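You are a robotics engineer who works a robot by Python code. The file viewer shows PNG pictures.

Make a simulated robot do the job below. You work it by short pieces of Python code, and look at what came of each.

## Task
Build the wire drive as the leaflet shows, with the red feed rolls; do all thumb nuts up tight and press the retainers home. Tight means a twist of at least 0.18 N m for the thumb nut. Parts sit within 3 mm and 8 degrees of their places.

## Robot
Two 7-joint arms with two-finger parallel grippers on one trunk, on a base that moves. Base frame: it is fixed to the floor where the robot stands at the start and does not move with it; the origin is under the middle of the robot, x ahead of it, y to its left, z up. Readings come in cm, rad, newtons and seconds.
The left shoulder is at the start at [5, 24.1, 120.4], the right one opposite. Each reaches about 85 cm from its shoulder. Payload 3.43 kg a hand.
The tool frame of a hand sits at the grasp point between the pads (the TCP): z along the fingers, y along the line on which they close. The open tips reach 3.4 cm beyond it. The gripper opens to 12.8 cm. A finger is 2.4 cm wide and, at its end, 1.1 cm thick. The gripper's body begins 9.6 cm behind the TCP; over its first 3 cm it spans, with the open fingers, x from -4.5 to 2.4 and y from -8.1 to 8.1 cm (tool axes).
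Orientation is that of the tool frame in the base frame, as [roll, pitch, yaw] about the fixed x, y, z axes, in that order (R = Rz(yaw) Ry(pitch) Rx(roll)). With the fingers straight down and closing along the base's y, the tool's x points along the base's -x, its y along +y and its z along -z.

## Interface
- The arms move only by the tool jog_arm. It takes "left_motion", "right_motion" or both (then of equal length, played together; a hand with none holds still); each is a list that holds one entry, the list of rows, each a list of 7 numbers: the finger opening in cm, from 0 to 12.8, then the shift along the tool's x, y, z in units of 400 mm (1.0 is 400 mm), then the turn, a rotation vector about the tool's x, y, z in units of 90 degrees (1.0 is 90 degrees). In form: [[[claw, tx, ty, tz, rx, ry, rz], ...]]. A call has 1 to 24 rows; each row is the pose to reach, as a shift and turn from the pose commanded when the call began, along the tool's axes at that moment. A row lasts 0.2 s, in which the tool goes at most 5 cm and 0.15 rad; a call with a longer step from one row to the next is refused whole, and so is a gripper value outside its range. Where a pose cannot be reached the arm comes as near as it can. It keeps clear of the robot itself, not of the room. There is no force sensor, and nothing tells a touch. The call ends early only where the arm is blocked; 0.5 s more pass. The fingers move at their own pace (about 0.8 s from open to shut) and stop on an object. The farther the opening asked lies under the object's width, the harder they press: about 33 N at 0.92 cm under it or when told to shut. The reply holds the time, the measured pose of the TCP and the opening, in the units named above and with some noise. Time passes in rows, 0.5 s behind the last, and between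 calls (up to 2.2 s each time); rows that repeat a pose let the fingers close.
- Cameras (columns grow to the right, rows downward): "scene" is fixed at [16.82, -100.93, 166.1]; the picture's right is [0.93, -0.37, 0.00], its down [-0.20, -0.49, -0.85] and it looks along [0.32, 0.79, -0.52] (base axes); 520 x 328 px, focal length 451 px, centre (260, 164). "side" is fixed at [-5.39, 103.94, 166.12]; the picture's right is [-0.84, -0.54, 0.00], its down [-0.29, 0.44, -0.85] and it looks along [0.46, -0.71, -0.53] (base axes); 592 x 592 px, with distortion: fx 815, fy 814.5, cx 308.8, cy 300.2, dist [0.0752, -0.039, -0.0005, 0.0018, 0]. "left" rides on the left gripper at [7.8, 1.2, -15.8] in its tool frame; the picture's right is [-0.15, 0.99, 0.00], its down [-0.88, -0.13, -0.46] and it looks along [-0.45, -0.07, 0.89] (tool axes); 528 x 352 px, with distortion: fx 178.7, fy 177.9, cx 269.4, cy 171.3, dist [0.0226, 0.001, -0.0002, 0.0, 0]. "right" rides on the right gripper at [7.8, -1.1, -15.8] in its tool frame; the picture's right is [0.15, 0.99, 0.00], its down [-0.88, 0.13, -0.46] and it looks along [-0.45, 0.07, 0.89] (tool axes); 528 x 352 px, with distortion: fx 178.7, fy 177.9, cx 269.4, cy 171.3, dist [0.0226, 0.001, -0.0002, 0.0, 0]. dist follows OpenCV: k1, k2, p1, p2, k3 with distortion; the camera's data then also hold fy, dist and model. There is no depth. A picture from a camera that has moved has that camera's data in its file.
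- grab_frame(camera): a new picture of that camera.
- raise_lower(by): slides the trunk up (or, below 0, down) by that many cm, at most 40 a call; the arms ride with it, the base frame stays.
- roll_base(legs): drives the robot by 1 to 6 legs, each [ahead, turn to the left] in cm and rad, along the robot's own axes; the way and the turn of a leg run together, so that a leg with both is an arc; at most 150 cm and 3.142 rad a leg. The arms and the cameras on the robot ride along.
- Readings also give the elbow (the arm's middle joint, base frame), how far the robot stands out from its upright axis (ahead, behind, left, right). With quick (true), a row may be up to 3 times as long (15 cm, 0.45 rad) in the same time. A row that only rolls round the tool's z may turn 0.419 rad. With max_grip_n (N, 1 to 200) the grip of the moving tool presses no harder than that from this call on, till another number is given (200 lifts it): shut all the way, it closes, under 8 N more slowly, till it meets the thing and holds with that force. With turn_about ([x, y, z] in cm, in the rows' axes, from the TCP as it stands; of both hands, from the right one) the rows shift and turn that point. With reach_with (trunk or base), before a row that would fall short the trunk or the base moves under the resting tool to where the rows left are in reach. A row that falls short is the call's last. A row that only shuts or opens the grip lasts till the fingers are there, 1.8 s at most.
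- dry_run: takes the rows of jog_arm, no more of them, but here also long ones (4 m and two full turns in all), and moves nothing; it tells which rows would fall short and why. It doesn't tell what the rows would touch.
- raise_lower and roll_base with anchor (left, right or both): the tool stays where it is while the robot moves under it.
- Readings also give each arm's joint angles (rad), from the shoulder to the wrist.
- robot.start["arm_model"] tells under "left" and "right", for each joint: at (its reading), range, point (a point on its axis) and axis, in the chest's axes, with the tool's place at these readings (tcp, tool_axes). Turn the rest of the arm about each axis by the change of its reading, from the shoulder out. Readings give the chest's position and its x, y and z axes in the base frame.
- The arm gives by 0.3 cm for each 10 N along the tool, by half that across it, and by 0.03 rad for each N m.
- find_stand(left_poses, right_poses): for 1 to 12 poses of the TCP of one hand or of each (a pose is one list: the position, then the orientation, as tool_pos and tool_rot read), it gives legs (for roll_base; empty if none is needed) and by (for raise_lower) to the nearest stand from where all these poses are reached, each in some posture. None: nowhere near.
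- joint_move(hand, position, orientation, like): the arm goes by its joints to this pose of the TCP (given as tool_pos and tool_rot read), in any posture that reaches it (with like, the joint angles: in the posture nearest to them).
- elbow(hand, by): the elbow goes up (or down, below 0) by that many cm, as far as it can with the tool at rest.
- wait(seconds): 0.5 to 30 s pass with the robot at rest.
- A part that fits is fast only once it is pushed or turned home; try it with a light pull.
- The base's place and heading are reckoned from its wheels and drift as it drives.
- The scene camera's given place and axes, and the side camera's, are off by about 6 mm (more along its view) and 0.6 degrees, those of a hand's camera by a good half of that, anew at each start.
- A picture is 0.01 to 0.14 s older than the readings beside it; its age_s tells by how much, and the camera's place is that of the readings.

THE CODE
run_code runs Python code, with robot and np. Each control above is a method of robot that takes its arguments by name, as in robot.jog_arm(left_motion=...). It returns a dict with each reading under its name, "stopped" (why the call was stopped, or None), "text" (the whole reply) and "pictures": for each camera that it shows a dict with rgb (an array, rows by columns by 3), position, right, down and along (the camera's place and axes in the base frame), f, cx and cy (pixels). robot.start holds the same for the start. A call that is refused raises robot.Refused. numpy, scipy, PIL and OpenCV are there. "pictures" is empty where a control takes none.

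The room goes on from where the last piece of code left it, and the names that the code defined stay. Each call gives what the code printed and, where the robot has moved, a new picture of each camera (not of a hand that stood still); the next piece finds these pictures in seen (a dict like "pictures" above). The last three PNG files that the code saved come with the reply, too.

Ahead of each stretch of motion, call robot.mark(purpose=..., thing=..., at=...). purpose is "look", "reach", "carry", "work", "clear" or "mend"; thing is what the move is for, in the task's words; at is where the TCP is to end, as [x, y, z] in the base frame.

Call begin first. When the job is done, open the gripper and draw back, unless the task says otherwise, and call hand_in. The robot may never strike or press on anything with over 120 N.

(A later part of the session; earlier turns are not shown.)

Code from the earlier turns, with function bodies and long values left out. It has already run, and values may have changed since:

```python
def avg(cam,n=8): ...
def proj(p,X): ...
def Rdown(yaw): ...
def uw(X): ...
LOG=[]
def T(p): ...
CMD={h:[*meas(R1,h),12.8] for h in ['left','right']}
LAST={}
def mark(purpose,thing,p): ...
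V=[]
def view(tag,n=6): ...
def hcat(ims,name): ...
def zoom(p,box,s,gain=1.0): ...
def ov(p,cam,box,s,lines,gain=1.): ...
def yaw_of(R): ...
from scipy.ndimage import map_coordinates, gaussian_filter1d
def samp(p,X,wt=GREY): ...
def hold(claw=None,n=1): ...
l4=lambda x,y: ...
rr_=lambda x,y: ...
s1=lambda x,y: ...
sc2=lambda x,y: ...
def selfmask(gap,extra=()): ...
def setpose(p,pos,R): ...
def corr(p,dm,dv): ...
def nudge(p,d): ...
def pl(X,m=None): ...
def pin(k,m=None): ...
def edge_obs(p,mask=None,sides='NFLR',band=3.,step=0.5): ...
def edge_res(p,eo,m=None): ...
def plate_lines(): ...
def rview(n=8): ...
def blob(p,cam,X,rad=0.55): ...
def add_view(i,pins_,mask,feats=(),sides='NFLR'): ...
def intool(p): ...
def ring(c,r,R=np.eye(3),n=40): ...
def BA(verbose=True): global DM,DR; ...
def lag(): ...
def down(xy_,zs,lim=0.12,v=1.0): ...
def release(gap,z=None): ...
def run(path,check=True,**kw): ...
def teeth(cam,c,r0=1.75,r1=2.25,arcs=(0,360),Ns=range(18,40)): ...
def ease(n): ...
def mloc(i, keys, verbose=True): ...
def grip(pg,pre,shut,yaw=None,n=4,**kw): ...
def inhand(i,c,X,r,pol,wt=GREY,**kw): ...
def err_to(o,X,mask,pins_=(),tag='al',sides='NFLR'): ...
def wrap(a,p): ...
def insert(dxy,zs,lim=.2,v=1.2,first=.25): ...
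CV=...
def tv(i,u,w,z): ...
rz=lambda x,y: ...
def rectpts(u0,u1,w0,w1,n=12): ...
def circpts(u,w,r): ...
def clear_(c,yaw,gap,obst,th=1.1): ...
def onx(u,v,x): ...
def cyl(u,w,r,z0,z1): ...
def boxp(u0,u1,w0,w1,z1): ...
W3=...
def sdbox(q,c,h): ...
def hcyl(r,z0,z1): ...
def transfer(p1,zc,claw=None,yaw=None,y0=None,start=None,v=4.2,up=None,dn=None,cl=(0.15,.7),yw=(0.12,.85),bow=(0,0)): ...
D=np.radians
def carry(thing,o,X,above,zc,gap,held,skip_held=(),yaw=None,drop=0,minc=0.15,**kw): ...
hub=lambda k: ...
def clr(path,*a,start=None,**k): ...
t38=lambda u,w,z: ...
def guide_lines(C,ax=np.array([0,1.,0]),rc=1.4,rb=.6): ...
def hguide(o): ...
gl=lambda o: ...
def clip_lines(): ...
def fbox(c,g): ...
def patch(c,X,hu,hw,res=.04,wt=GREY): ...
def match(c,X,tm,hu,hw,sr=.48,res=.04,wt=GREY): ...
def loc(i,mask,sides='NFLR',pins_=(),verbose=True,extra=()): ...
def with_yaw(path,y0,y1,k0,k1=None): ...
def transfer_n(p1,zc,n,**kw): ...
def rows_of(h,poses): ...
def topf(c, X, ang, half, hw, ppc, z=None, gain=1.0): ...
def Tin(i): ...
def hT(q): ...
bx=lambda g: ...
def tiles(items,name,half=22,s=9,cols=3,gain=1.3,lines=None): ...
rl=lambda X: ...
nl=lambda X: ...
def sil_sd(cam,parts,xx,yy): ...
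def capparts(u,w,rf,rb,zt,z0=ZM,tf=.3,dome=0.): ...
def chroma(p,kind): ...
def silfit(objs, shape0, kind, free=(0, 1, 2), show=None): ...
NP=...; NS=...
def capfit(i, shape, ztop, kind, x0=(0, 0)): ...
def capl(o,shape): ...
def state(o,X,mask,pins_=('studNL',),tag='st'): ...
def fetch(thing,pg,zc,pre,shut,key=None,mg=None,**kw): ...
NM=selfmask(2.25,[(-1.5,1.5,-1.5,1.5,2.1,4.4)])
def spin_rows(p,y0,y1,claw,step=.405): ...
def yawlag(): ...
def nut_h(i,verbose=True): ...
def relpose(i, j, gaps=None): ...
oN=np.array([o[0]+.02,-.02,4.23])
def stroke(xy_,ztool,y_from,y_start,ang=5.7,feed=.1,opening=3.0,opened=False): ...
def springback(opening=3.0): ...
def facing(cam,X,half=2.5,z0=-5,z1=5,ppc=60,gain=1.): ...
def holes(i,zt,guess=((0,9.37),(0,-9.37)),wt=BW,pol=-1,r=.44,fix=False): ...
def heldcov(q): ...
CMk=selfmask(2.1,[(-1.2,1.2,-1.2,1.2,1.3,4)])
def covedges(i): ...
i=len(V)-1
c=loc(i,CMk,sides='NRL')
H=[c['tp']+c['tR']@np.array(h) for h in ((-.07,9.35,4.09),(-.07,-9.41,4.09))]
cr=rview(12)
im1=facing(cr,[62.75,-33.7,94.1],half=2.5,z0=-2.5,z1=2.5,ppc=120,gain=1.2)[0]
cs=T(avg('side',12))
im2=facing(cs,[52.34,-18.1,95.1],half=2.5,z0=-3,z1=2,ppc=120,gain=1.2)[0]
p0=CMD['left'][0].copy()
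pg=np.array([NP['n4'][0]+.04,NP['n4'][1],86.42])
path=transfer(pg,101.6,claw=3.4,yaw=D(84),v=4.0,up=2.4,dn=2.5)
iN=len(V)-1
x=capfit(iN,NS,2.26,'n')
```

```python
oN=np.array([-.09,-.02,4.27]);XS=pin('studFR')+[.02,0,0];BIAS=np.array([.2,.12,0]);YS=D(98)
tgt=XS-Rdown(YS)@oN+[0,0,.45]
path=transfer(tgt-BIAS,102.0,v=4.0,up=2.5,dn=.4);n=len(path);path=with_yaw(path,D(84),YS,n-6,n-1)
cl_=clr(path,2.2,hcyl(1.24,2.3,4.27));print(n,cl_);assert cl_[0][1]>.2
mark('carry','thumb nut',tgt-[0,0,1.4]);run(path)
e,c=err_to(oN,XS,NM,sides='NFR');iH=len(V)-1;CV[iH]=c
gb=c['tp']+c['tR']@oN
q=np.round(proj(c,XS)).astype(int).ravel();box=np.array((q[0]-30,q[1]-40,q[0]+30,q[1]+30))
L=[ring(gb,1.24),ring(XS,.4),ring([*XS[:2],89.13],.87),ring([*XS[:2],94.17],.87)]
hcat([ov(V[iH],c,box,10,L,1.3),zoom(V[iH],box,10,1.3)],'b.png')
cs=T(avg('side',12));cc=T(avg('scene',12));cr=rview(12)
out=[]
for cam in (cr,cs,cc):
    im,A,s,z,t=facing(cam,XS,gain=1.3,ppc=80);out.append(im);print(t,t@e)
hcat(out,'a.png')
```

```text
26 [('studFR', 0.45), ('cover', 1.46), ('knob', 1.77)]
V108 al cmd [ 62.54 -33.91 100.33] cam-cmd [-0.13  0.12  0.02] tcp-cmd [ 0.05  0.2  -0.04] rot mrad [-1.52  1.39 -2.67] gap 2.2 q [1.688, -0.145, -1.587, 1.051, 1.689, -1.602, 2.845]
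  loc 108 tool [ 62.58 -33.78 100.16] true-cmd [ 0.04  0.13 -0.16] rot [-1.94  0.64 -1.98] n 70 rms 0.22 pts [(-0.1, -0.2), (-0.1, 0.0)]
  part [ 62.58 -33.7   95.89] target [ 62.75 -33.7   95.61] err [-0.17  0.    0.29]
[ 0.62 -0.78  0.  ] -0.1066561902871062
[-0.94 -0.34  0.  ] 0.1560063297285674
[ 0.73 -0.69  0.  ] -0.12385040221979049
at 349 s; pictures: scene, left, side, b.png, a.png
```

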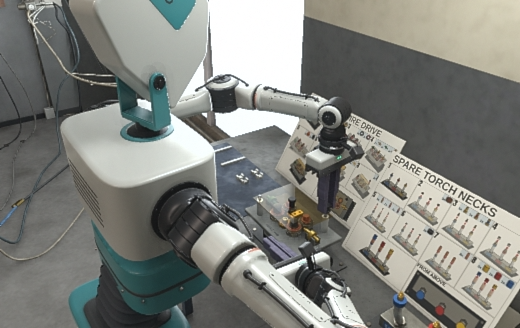

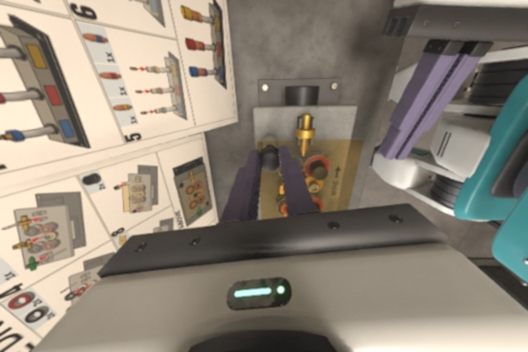

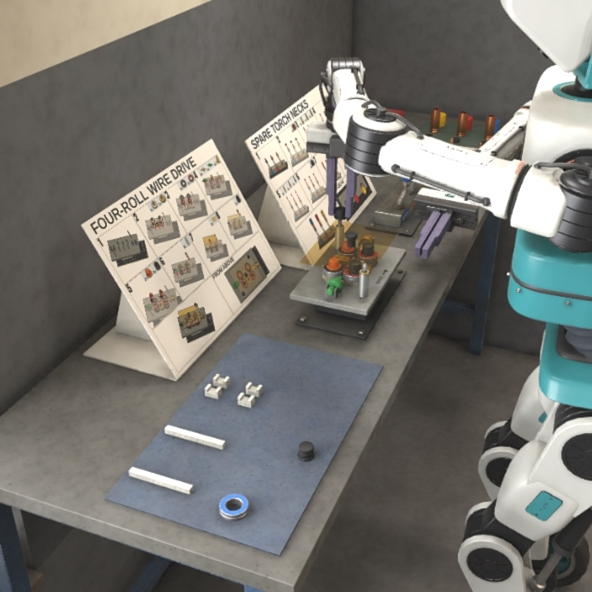

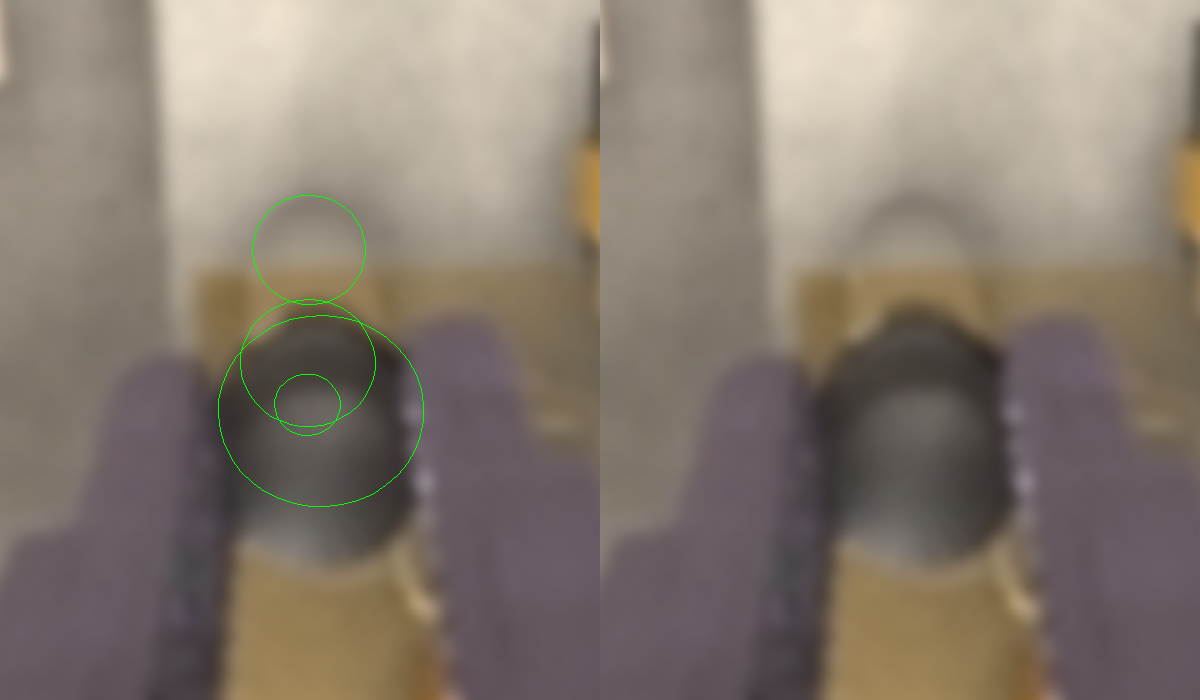

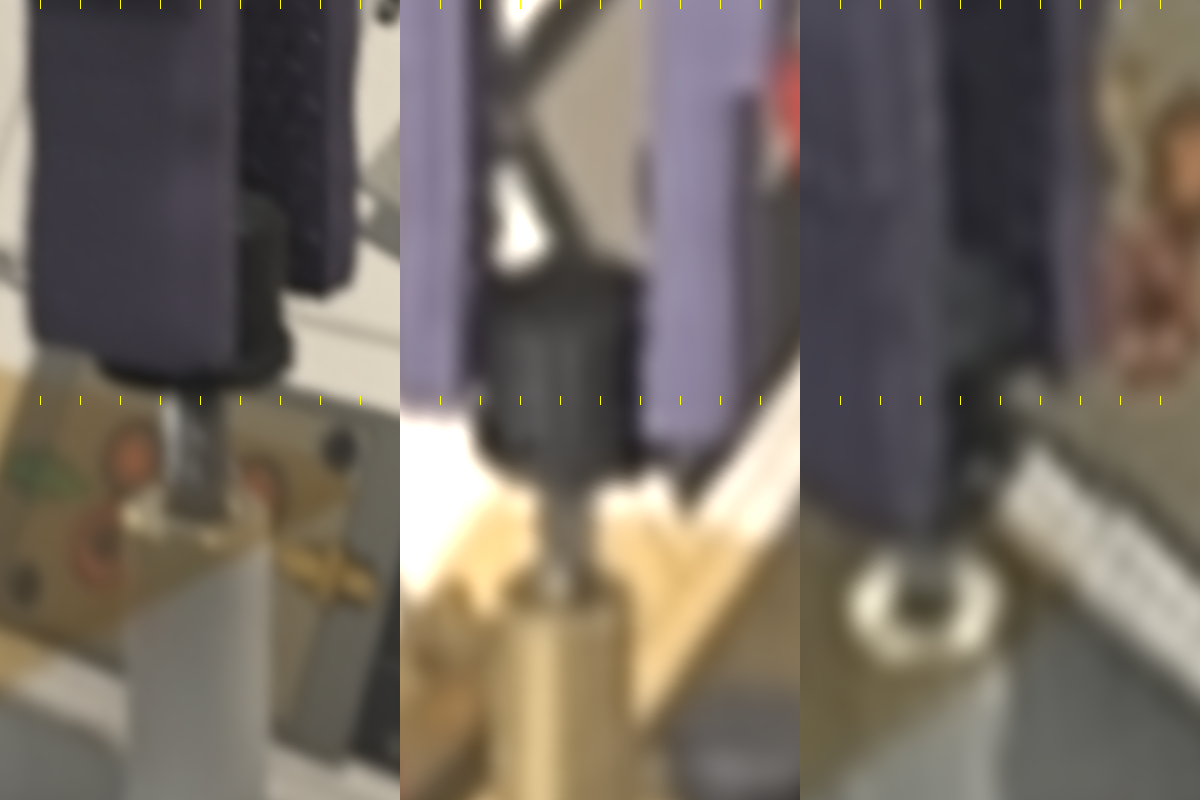

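```python
xyN=[62.61,-33.90]
mark('carry','thumb nut',[*xyN,99.3])
insert((.07,.01),[99.3],v=.5,first=.1)
view('st',6);c=loc(len(V)-1,NM,sides='NFR');print(c['tp']+c['tR']@oN)
cs=T(avg('side',12));cr=rview(12)
hcat([facing(cam,XS,z0=-3,z1=3,gain=1.3,ppc=110)[0] for cam in (cr,cs)],'a.png')
```

```text
cmd [ 62.61 -33.9   99.3 ] cam-cmd [0.03 0.03 0.12] tcp-cmd [-0.    0.16  0.1 ] rot [-0.11  2.19 -1.94] gap 2.2
V109 st cmd [ 62.61 -33.9   99.3 ] cam-cmd [0.03 0.03 0.12] tcp-cmd [-0.    0.16  0.1 ] rot mrad [-0.11  2.19 -1.94] gap 2.2 q [1.672, -0.148, -1.593, 1.047, 1.677, -1.59, 2.845]
  loc 109 tool [ 62.68 -33.84  99.24] true-cmd [ 0.07  0.07 -0.06] rot [-0.67  1.98 -1.57] n 67 rms 0.22 pts [(-0.1, -0.3), (-0.1, -0.0)]
[ 62.68 -33.75  94.97]
at 350 s; pictures: scene, left, side, a.png
```

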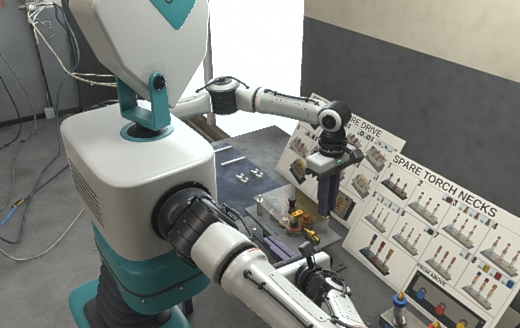

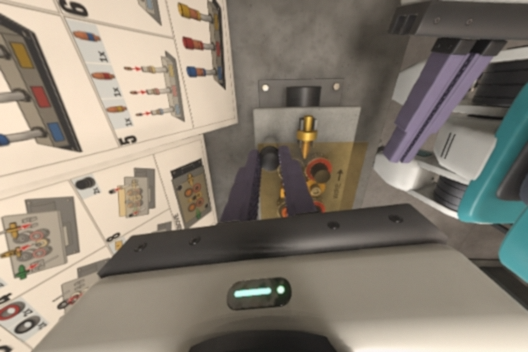

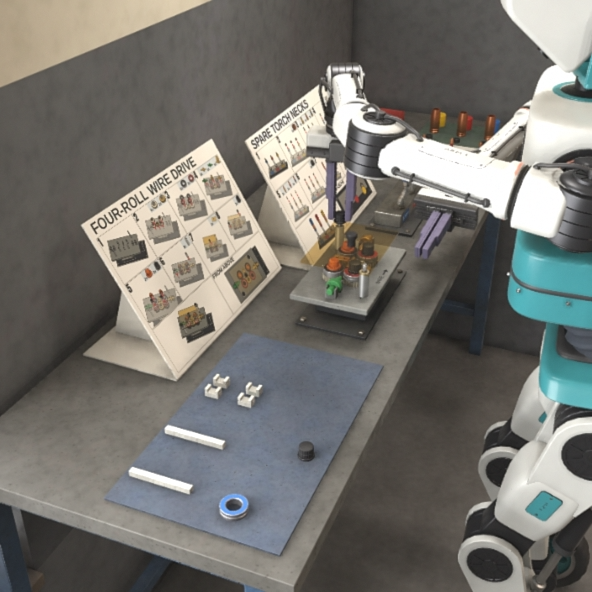

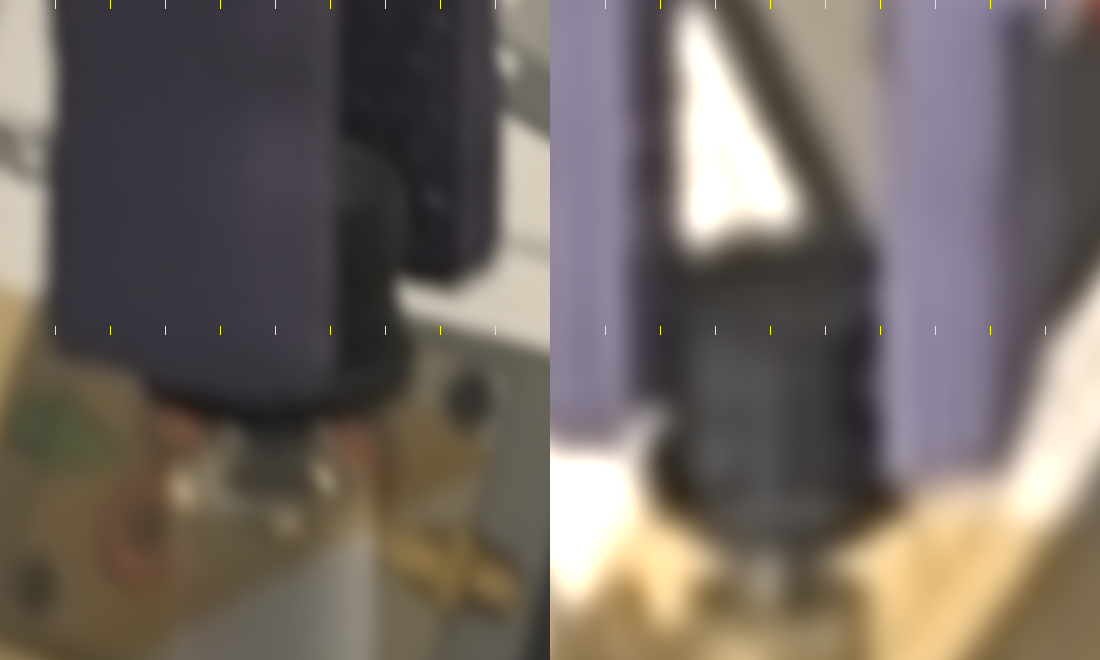

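```python
print(Rdown(YS)@oN)
xyN=np.array([62.63,-33.85])
mark('work','thumb nut',[*xyN,98.9])
rows=spin_rows([0,0,0],YS,YS-5.7,0.,.41);n=len(rows)
rows=[(np.r_[xyN-(R@oN)[:2],99.2-.1*(k+1)/n],R,cl) for k,(_,R,cl) in enumerate(rows)]
run(rows,check=False);yawlag();lag()
view('st',6);c=loc(len(V)-1,NM,sides='NFR');print(c['tp']+c['tR']@oN)
cs=T(avg('side',12));cr=rview(12)
hcat([facing(cam,XS,z0=-3,z1=3,gain=1.3,ppc=110)[0] for cam in (cr,cs)],'a.png')
```

```text
[ 0.01  0.09 -4.27]
   yaw lag mrad cam 6.4 tcp 6.0 q7 -2.838 gap 2.2
  cmd [ 62.67 -33.93  99.1 ] cam-cmd [-0.    0.09  0.23] tcp-cmd [0.06 0.21 0.34] rot [ 0.33 -6.13  6.41] gap 2.2
V110 st cmd [ 62.67 -33.93  99.1 ] cam-cmd [-0.    0.09  0.23] tcp-cmd [0.06 0.21 0.34] rot mrad [ 0.33 -6.13  6.41] gap 2.2 q [1.623, -0.145, -1.531, 1.059, 1.595, -1.625, -2.838]
  loc 110 tool [ 62.63 -33.85  99.05] true-cmd [-0.04  0.08 -0.05] rot [ 0.19 -6.39  7.9 ] n 62 rms 0.3 pts []
[ 62.61 -33.77  94.78]
at 353 s; pictures: scene, left, side, a.png
```

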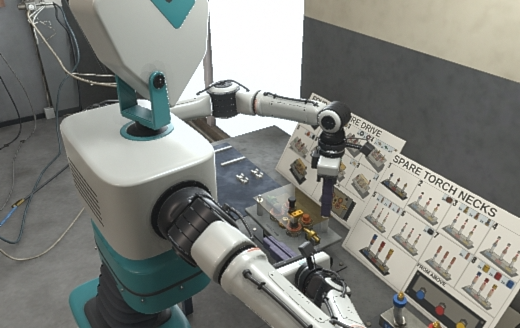

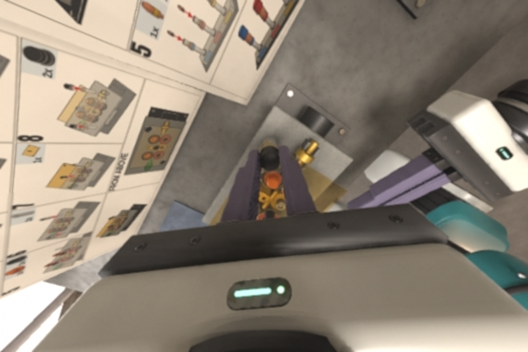

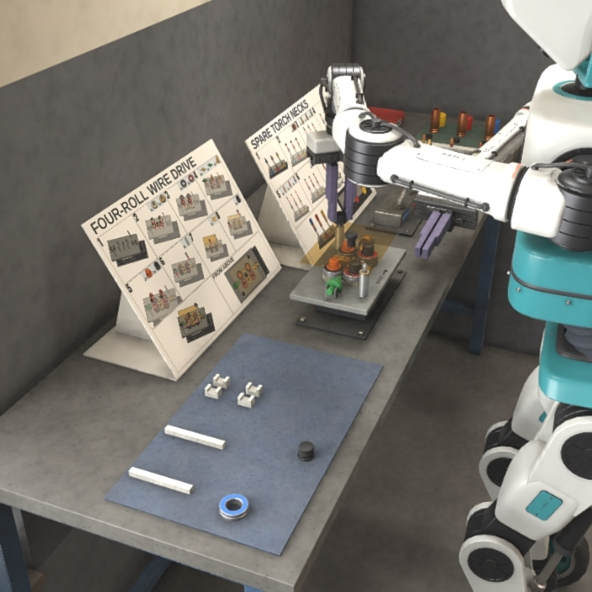

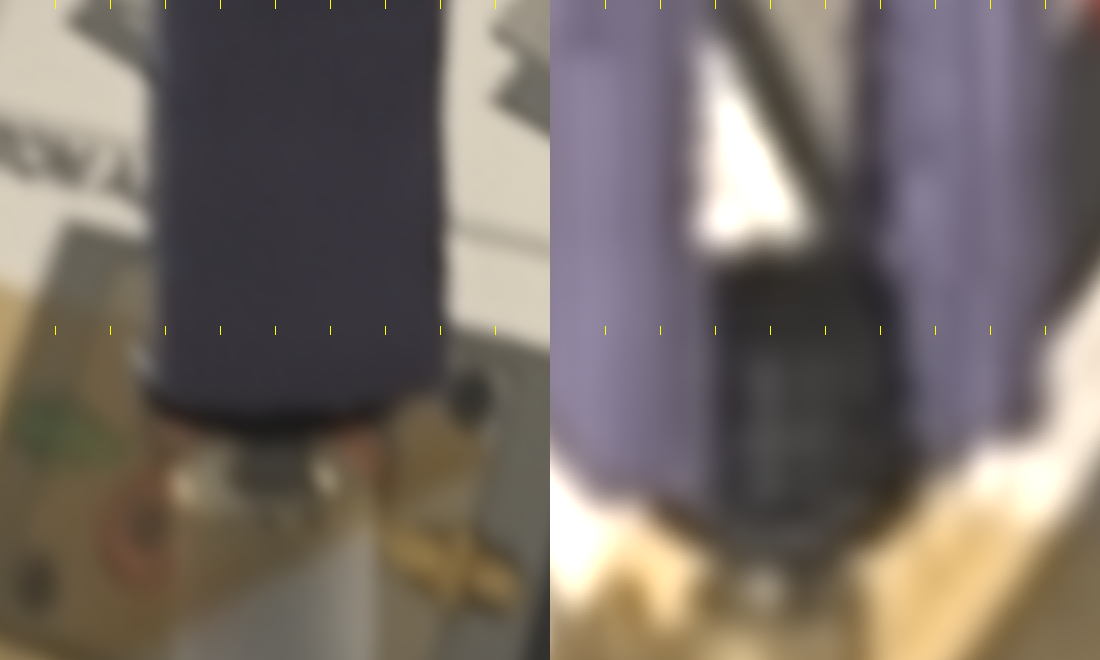

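```python
def nutedge(X,cr=None):
    cr=cr or rview(8);im,A,s,z,t=facing(cr,X,z0=-3,z1=3,ppc=100);g=A[:,np.abs(s+.0)<.75].mean((1,2));d=gaussian_filter1d(g,4,order=1);m=(z<-.4)&(z>-1.8)
    return X[2]+z[m][d[m].argmax()]
print('edge',nutedge(XS))
YE=YS-5.7
for zt in (99.25,99.14,99.03):
    l=stroke(xyN,zt,YE,YS);d=lag();print('edge',nutedge(XS),'q7 span',LOG[-2][1]['left_joint angles'][6]-LAST['r']['left_joint angles'][6],LOG[-2][1]['left_finger_gap'])
cs=T(avg('side',12));cr=rview(12)
hcat([facing(cam,XS,z0=-3,z1=3,gain=1.3,ppc=110)[0] for cam in (cr,cs)],'a.png')
```

```text
edge 94.61579470425161
   yaw lag mrad cam 1.9 tcp -3.0 q7 -2.845 gap 2.22
  cmd [ 62.63 -33.85  99.15] cam-cmd [-0.08  0.07  0.08] tcp-cmd [ 0.12  0.08 -0.03] rot [-1.12 -1.58  1.86] gap 2.22
edge 94.48579470425162 q7 span 5.697 2.22
   yaw lag mrad cam 6.4 tcp 1.0 q7 -2.845 gap 2.22
  cmd [ 62.63 -33.85  99.04] cam-cmd [-0.02 -0.05  0.21] tcp-cmd [ 0.12 -0.   -0.07] rot [ 0.1  -4.28  6.44] gap 2.22
edge 94.5157947042516 q7 span 5.704000000000001 2.22
   yaw lag mrad cam 3.6 tcp -1.0 q7 -2.847 gap 2.22
  cmd [ 62.63 -33.85  98.93] cam-cmd [ 0.02 -0.07 -0.1 ] tcp-cmd [-0.04  0.05 -0.08] rot [ 1.35 -1.77  3.59] gap 2.22
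edge 94.27579470425161 q7 span 5.692 2.22
at 378 s; pictures: scene, left, side, a.png
```

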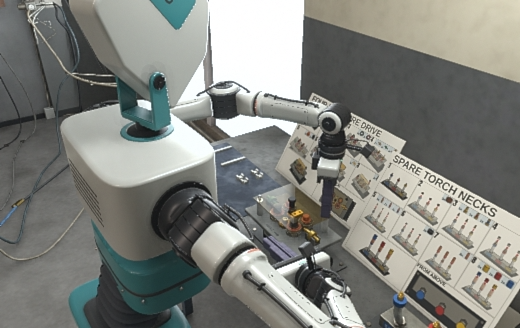

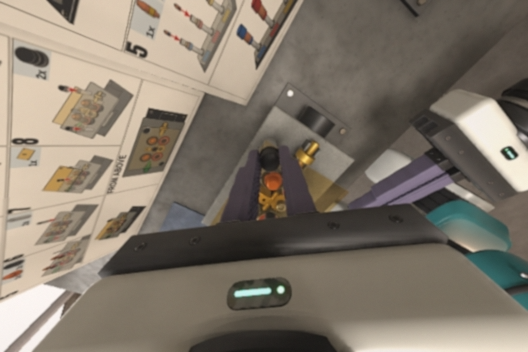

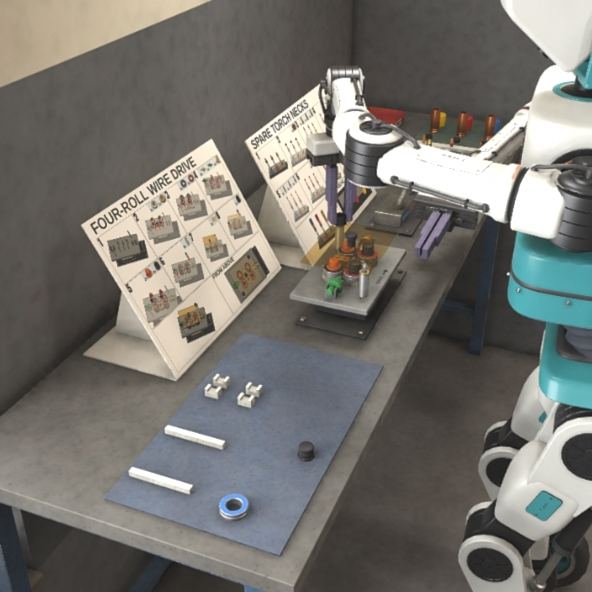

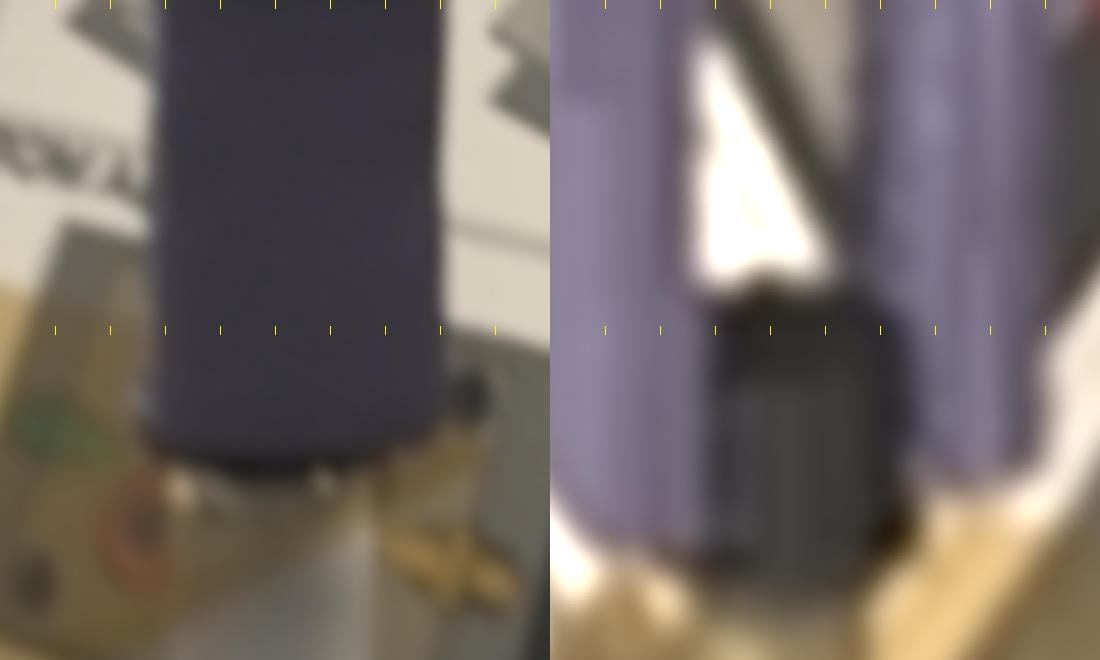

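```python
l=stroke(xyN,98.95,YE,YS,feed=.06);d=lag();print('edge',nutedge(XS),'q7 span',LOG[-2][1]['left_joint angles'][6]-LAST['r']['left_joint angles'][6],LOG[-2][1]['left_finger_gap'])
tq=springback()
cs=T(avg('side',12));cr=rview(12)
hcat([facing(cam,XS,z0=-3,z1=3,gain=1.3,ppc=110)[0] for cam in (cr,cs)],'a.png')
```

```text
yaw lag mrad cam 14.1 tcp 12.0 q7 -2.838 gap 2.15
  cmd [ 62.63 -33.85  98.89] cam-cmd [ 0.07 -0.03  0.16] tcp-cmd [0.14 0.03 0.08] rot [ 5.69 -0.96 14.1 ] gap 2.15
edge 94.20579470425162 q7 span 5.679 2.18
V111 loaded cmd [ 62.63 -33.85  98.89] cam-cmd [ 0.07 -0.03  0.16] tcp-cmd [0.14 0.03 0.08] rot mrad [ 5.69 -0.96 14.1 ] gap 2.15 q [1.632, -0.152, -1.541, 1.045, 1.611, -1.625, -2.838]
V112 released cmd [ 62.63 -33.85  98.89] cam-cmd [-0.05 -0.04  0.13] tcp-cmd [ 0.12 -0.    0.08] rot mrad [2.28 0.42 2.82] gap 2.97 q [1.632, -0.148, -1.539, 1.049, 1.611, -1.623, -2.848]
   rel 111 112 shift [-0.05 -0.01  0.01] rot mrad [ -3.74   0.05 -13.1 ] 263 0.14
   spring-back q7 10 mrad, picture 13.1 mrad -> 0.44 N m
at 387 s; pictures: scene, left, side, a.png
```

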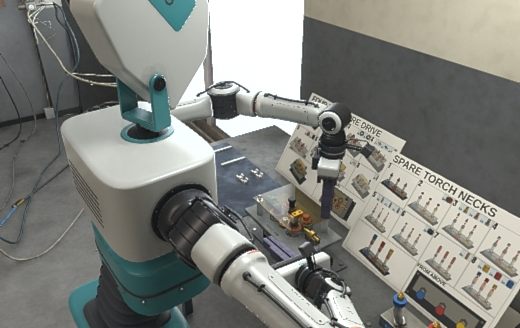

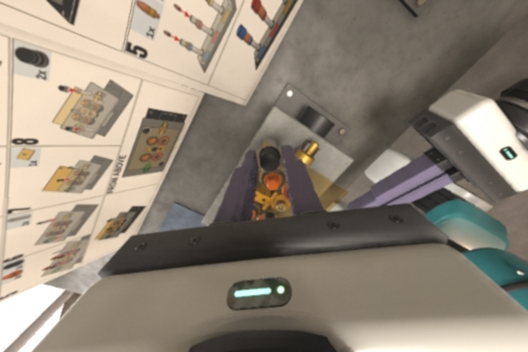

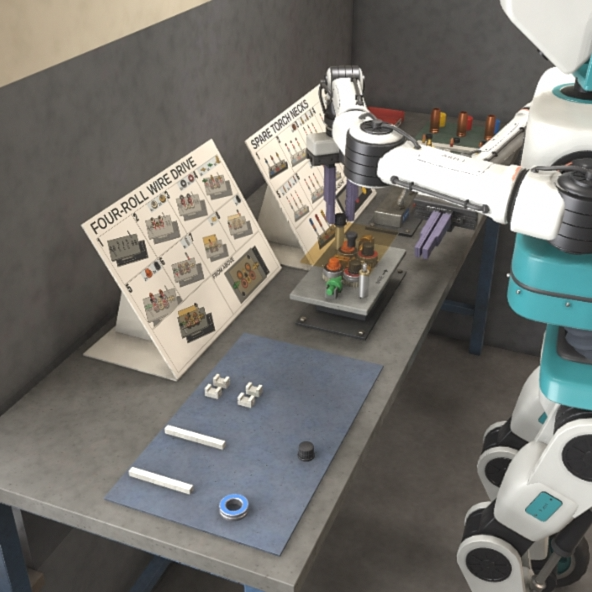

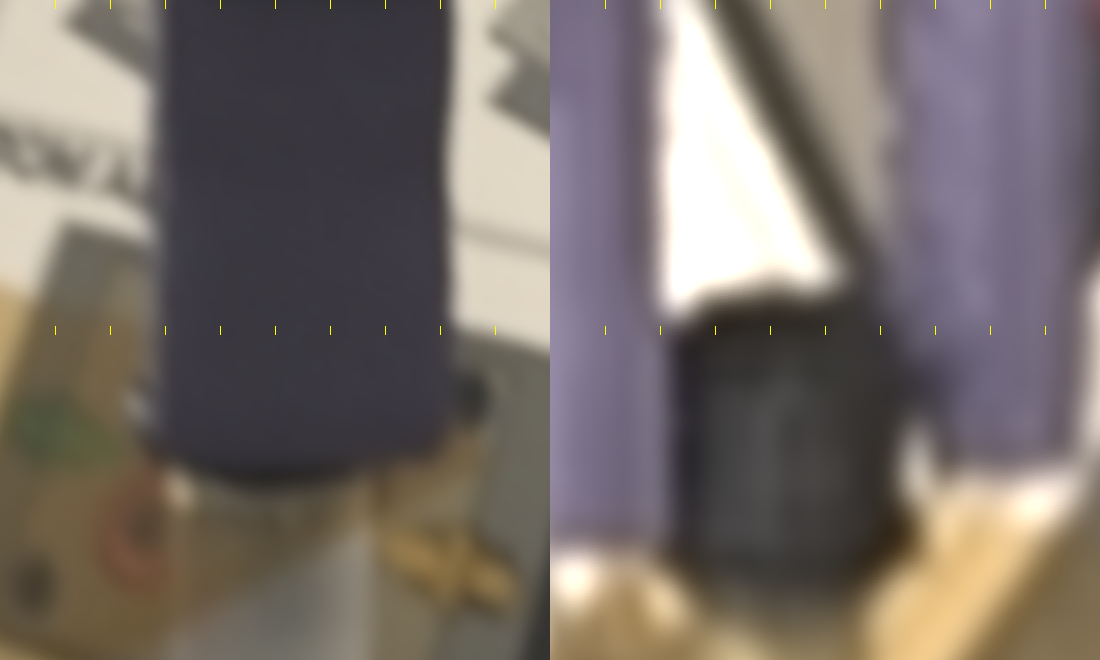

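```python
W3['nutFR']=cyl(62.72,-33.72,1.12,94.6,96.6)
pg=np.array([NP['n3'][0]+.04,NP['n3'][1]-.03,86.42]);Y3=YE+2.85
path=transfer_n(pg,102.0,22,claw=3.4,up=1.8,dn=2.5);path=with_yaw(path,YE,Y3,0,21)
st=np.diff([CMD['left'][0]]+[x[0] for x in path],axis=0);print(np.linalg.norm(st,axis=1).max(),np.degrees(Y3),clr(path,skip=['nut3']))
assert clr(path,skip=['nut3'])[0][1]>.2
mark('reach','thumb nut',pg);run(path+[(pg,path[-1][1],0.)]);W3.pop('nut3');view('grip thumb nut',8);iN=len(V)-1
x=capfit(iN,NS,2.3,'n');print(x)
hcat([zoom(V[iN],(245,130,295,185),12,1.6),zoom(V[107],(245,130,295,185),12,1.6)],'a.png')
```

```text
4.129981344561997 -65.29297161228462 [('nutFR', 0.31), ('studFR', 1.09), ('cover', 1.37)]
V113 grip thumb nut cmd [48.88 17.78 86.42] cam-cmd [0.09 0.01 0.05] tcp-cmd [ 0.12  0.28 -0.07] rot mrad [-1.11  1.26  5.02] gap 2.15 q [1.332, 1.443, -1.606, 1.909, 1.452, -1.326, -0.714]
[ 0.12 -0.02  2.3 ]
at 392 s; pictures: scene, left, side, a.png
```

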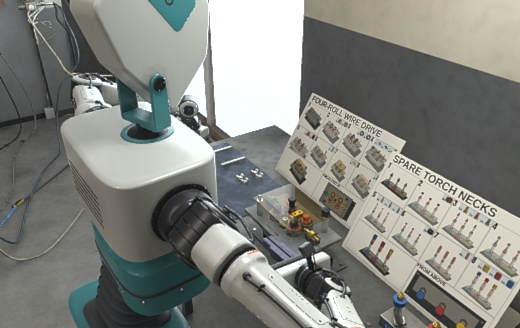

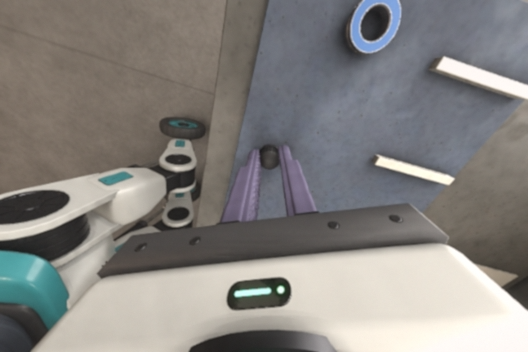

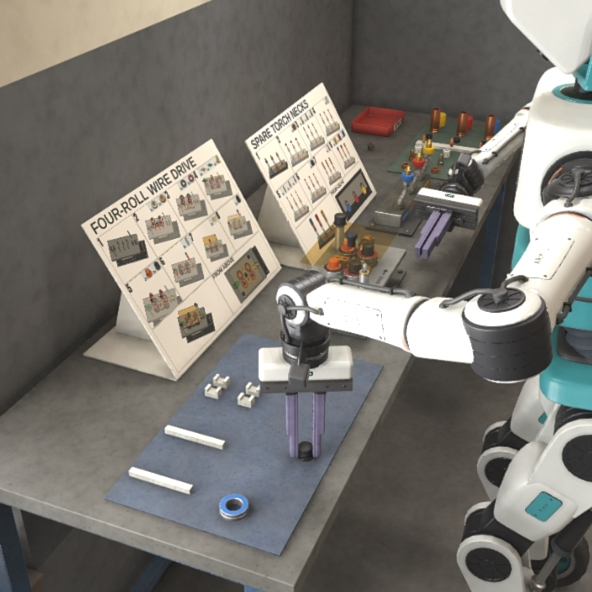

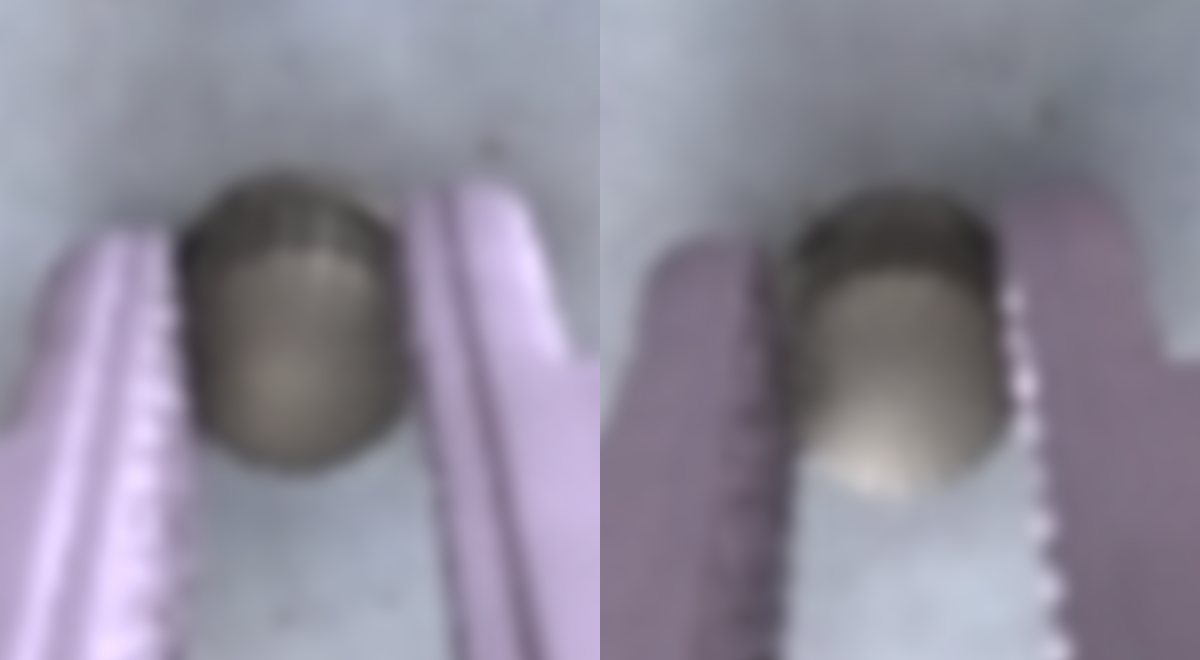

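```python
oN=np.array([.13,-.02,4.23]);XS=pin('studNL');BIAS=np.array([.06,.05,0]);YS=D(84)
tgt=XS-Rdown(YS)@oN+[0,0,.45]
path=transfer_n(tgt-BIAS,101.2,19,up=2.5,dn=.3);path=with_yaw(path,Y3,YS,0,19)
cl_=clr(path,2.15,hcyl(1.24,2.3,4.27));print(cl_);assert cl_[0][1]>.2
mark('carry','thumb nut',tgt-[0,0,1.4]);run(path)
e,c=err_to(oN,XS,NM,sides='NFR');iH=len(V)-1;CV[iH]=c
gb=c['tp']+c['tR']@oN
q=np.round(proj(c,XS)).astype(int).ravel();box=np.array((q[0]-30,q[1]-40,q[0]+30,q[1]+30))
L=[ring(gb,1.24),ring(XS,.4),ring([*XS[:2],89.13],.87),ring([*XS[:2],94.17],.87)]
hcat([ov(V[iH],c,box,10,L,1.3),zoom(V[iH],box,10,1.3)],'b.png')
cs=T(avg('side',12));cc=T(avg('scene',12));cr=rview(12)
out=[]
for cam in (cr,cs,cc):
    im,A,s,z,t=facing(cam,XS,gain=1.3,ppc=80,z0=-4,z1=3);out.append(im);print(t,t@e)
hcat(out,'a.png')
```

```text
[('studNL', 0.41), ('cover', 1.42), ('spNL', 1.92)]
V114 al cmd [ 52.27 -18.02 100.29] cam-cmd [-0.12 -0.03 -0.06] tcp-cmd [-0.1   0.03 -0.11] rot mrad [1.29 0.26 7.31] gap 2.15 q [1.731, 0.471, -1.592, 1.932, 1.723, -1.571, 2.873]
  loc 114 tool [ 52.25 -18.03 100.17] true-cmd [-0.03 -0.01 -0.11] rot [0.87 0.47 7.73] n 72 rms 0.23 pts [(-0.1, -0.0)]
  part [ 52.25 -18.16  95.94] target [ 52.34 -18.1   95.61] err [-0.09 -0.06  0.34]
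[ 0.96 -0.28  0.  ] -0.06789741402893158
[-0.95 -0.3   0.  ] 0.10029563965641344
[ 0.84 -0.54  0.  ] -0.042469153460113276
at 396 s; pictures: scene, left, side, b.png, a.png
```

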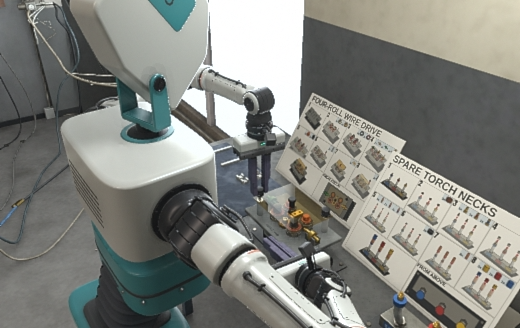

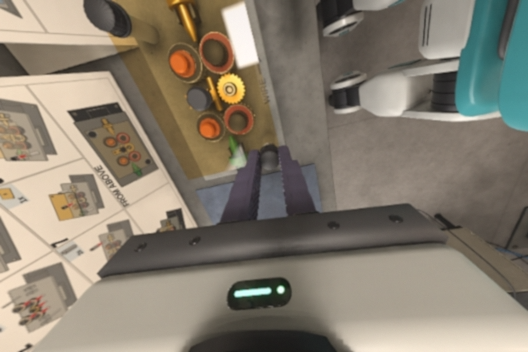

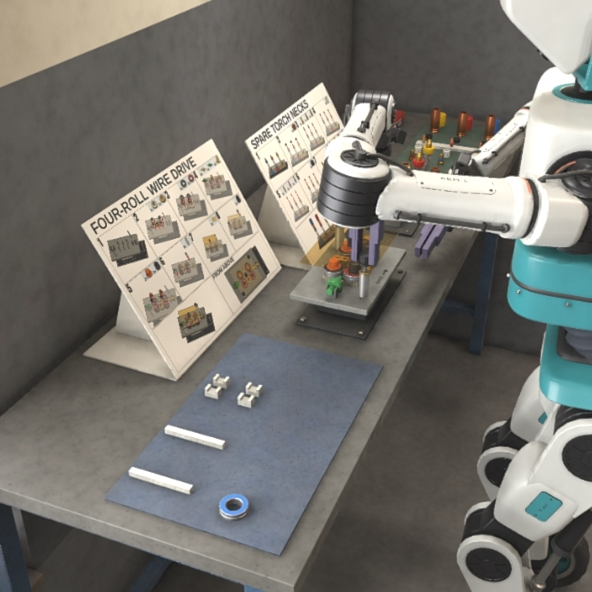

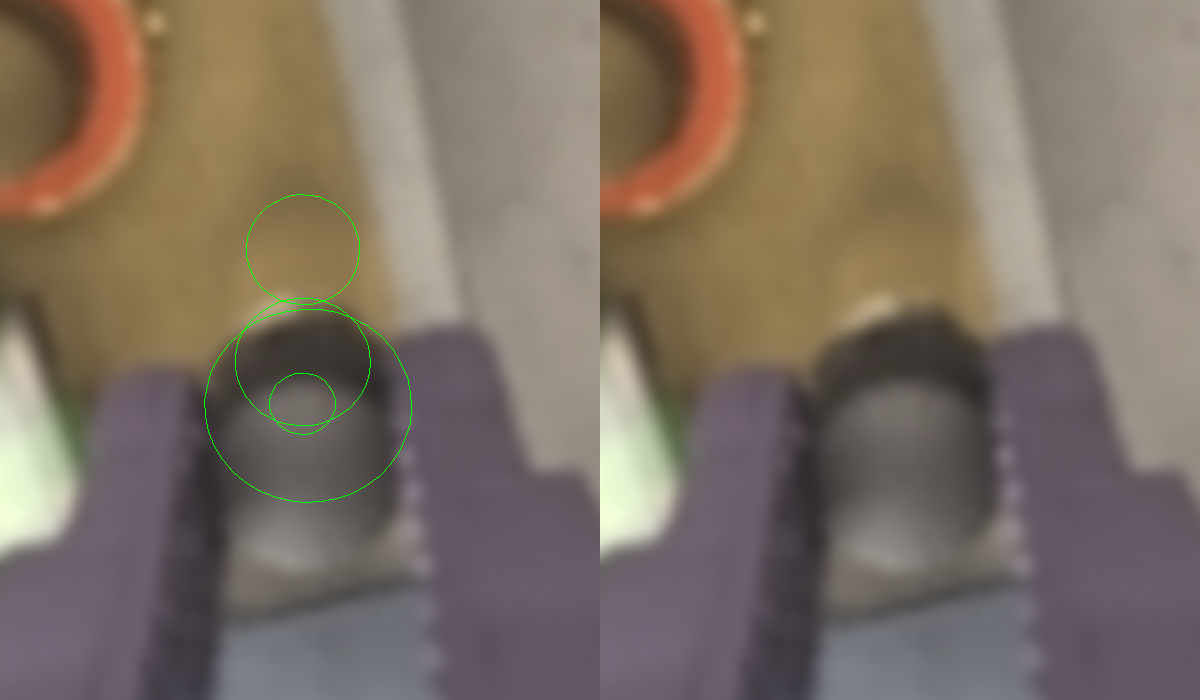

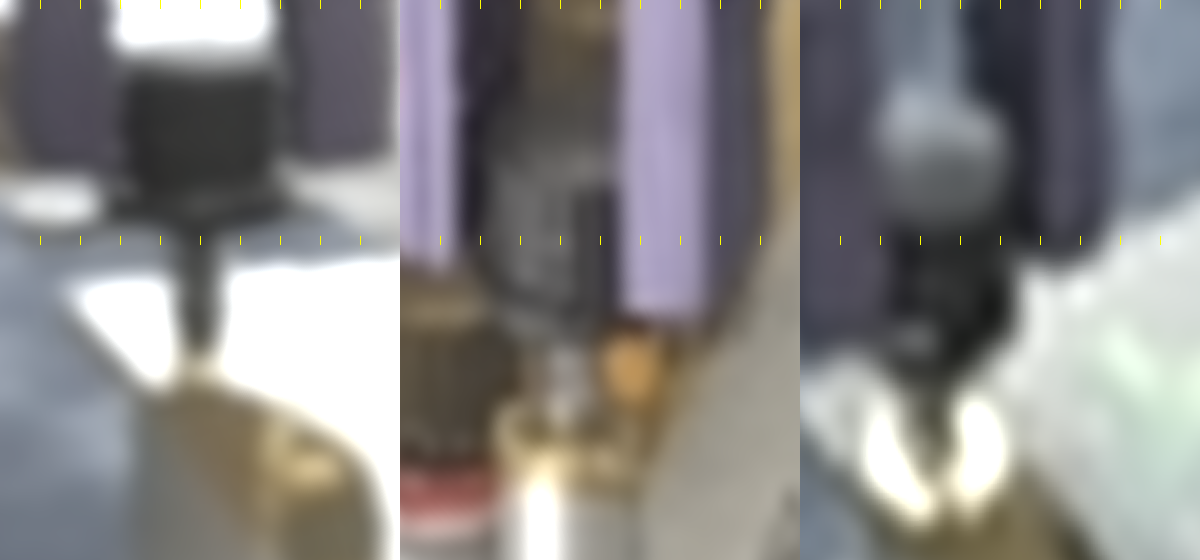

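```python
mark('carry','thumb nut',[52.33,-17.98,99.2])
insert((.06,.04),[99.2],v=.5,first=.1)
view('st',6);c=loc(len(V)-1,NM,sides='NFR');print(c['tp']+c['tR']@oN,Rdown(YS)@oN)
cs=T(avg('side',12));cr=rview(12)
hcat([facing(cam,XS,z0=-3,z1=3,gain=1.3,ppc=110)[0] for cam in (cr,cs)],'a.png')
```

```text
cmd [ 52.33 -17.98  99.2 ] cam-cmd [-0.09 -0.06  0.23] tcp-cmd [-0.09 -0.09  0.18] rot [-2.41  1.99  0.62] gap 2.15
V115 st cmd [ 52.33 -17.98  99.2 ] cam-cmd [-0.09 -0.06  0.23] tcp-cmd [-0.09 -0.09  0.18] rot mrad [-2.41  1.99  0.62] gap 2.15 q [1.714, 0.471, -1.6, 1.932, 1.705, -1.559, 2.864]
  loc 115 tool [ 52.3  -18.07  99.34] true-cmd [-0.03 -0.09  0.14] rot [-2.59  2.43  0.77] n 72 rms 0.22 pts [(-0.1, -0.0)]
[ 52.3  -18.22  95.11] [ 0.01 -0.13 -4.23]
at 397 s; pictures: scene, left, side, a.png
```

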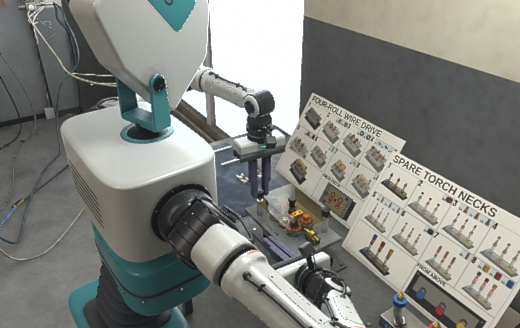

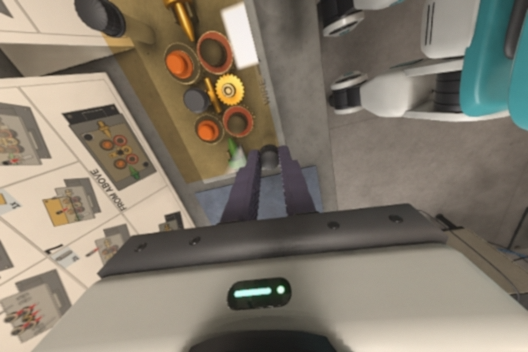

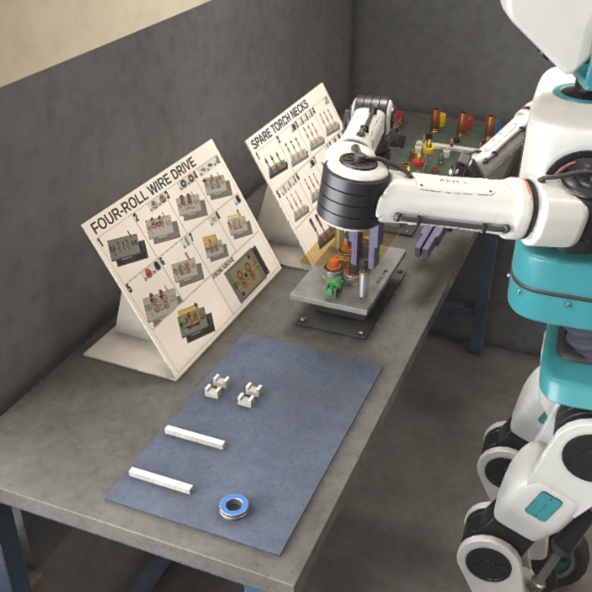

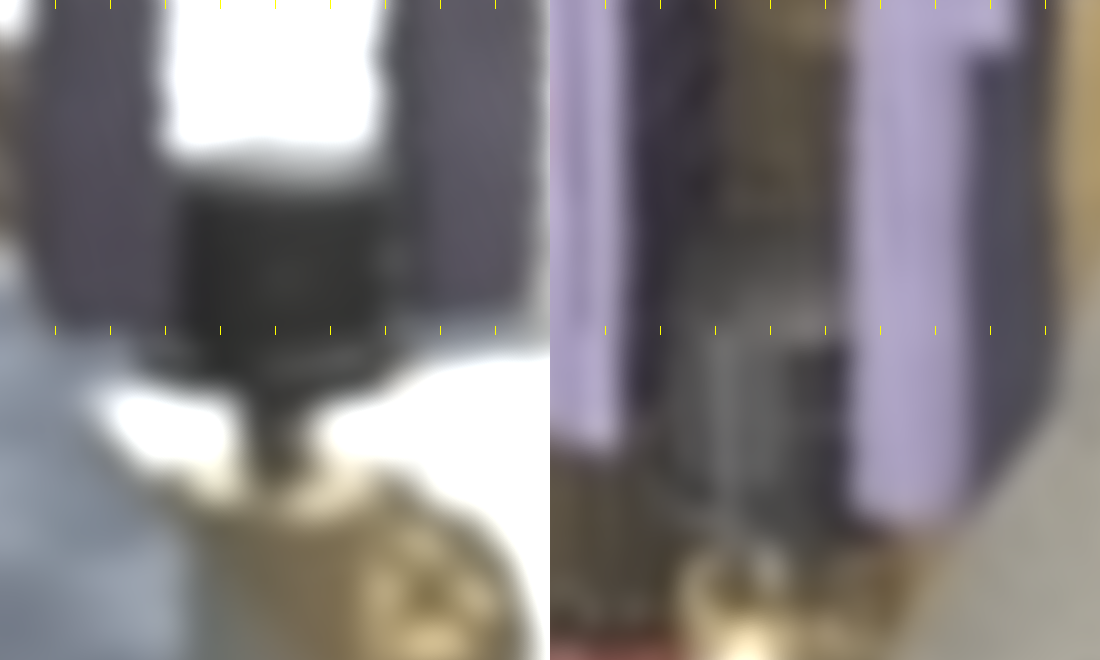

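```python
xyN=np.array([52.34,-18.13]);oN[0]=.11
mark('work','thumb nut',[*xyN,98.9])
rows=spin_rows([0,0,0],YS,YS-5.7,0.,.41);n=len(rows)
rows=[(np.r_[xyN-(R@oN)[:2],99.2-.1*(k+1)/n],R,cl) for k,(_,R,cl) in enumerate(rows)]
run(rows,check=False);yawlag();lag()
view('st',6);c=loc(len(V)-1,NM,sides='NFR');print(c['tp']+c['tR']@oN)
cs=T(avg('side',12));cr=rview(12)
hcat([facing(cam,XS,z0=-3,z1=3,gain=1.3,ppc=110)[0] for cam in (cr,cs)],'a.png')
```

```text
yaw lag mrad cam -1.6 tcp -3.7 q7 -2.826 gap 2.13
  cmd [ 52.27 -18.04  99.1 ] cam-cmd [-0.05 -0.07  0.2 ] tcp-cmd [-0.18  0.11  0.23] rot [-3.89 -1.49 -1.58] gap 2.13
V116 st cmd [ 52.27 -18.04  99.1 ] cam-cmd [-0.05 -0.07  0.2 ] tcp-cmd [-0.18  0.11  0.23] rot mrad [-3.89 -1.49 -1.58] gap 2.13 q [1.59, 0.469, -1.463, 1.937, 1.628, -1.67, -2.826]
  loc 116 tool [ 52.22 -18.08  99.29] true-cmd [-0.05 -0.04  0.19] rot [-4.21 -1.03 -1.76] n 61 rms 0.17 pts [(-0.4, -0.0), (-0.2, -0.2)]
[ 52.29 -18.19  95.06]
at 401 s; pictures: scene, left, side, a.png
```

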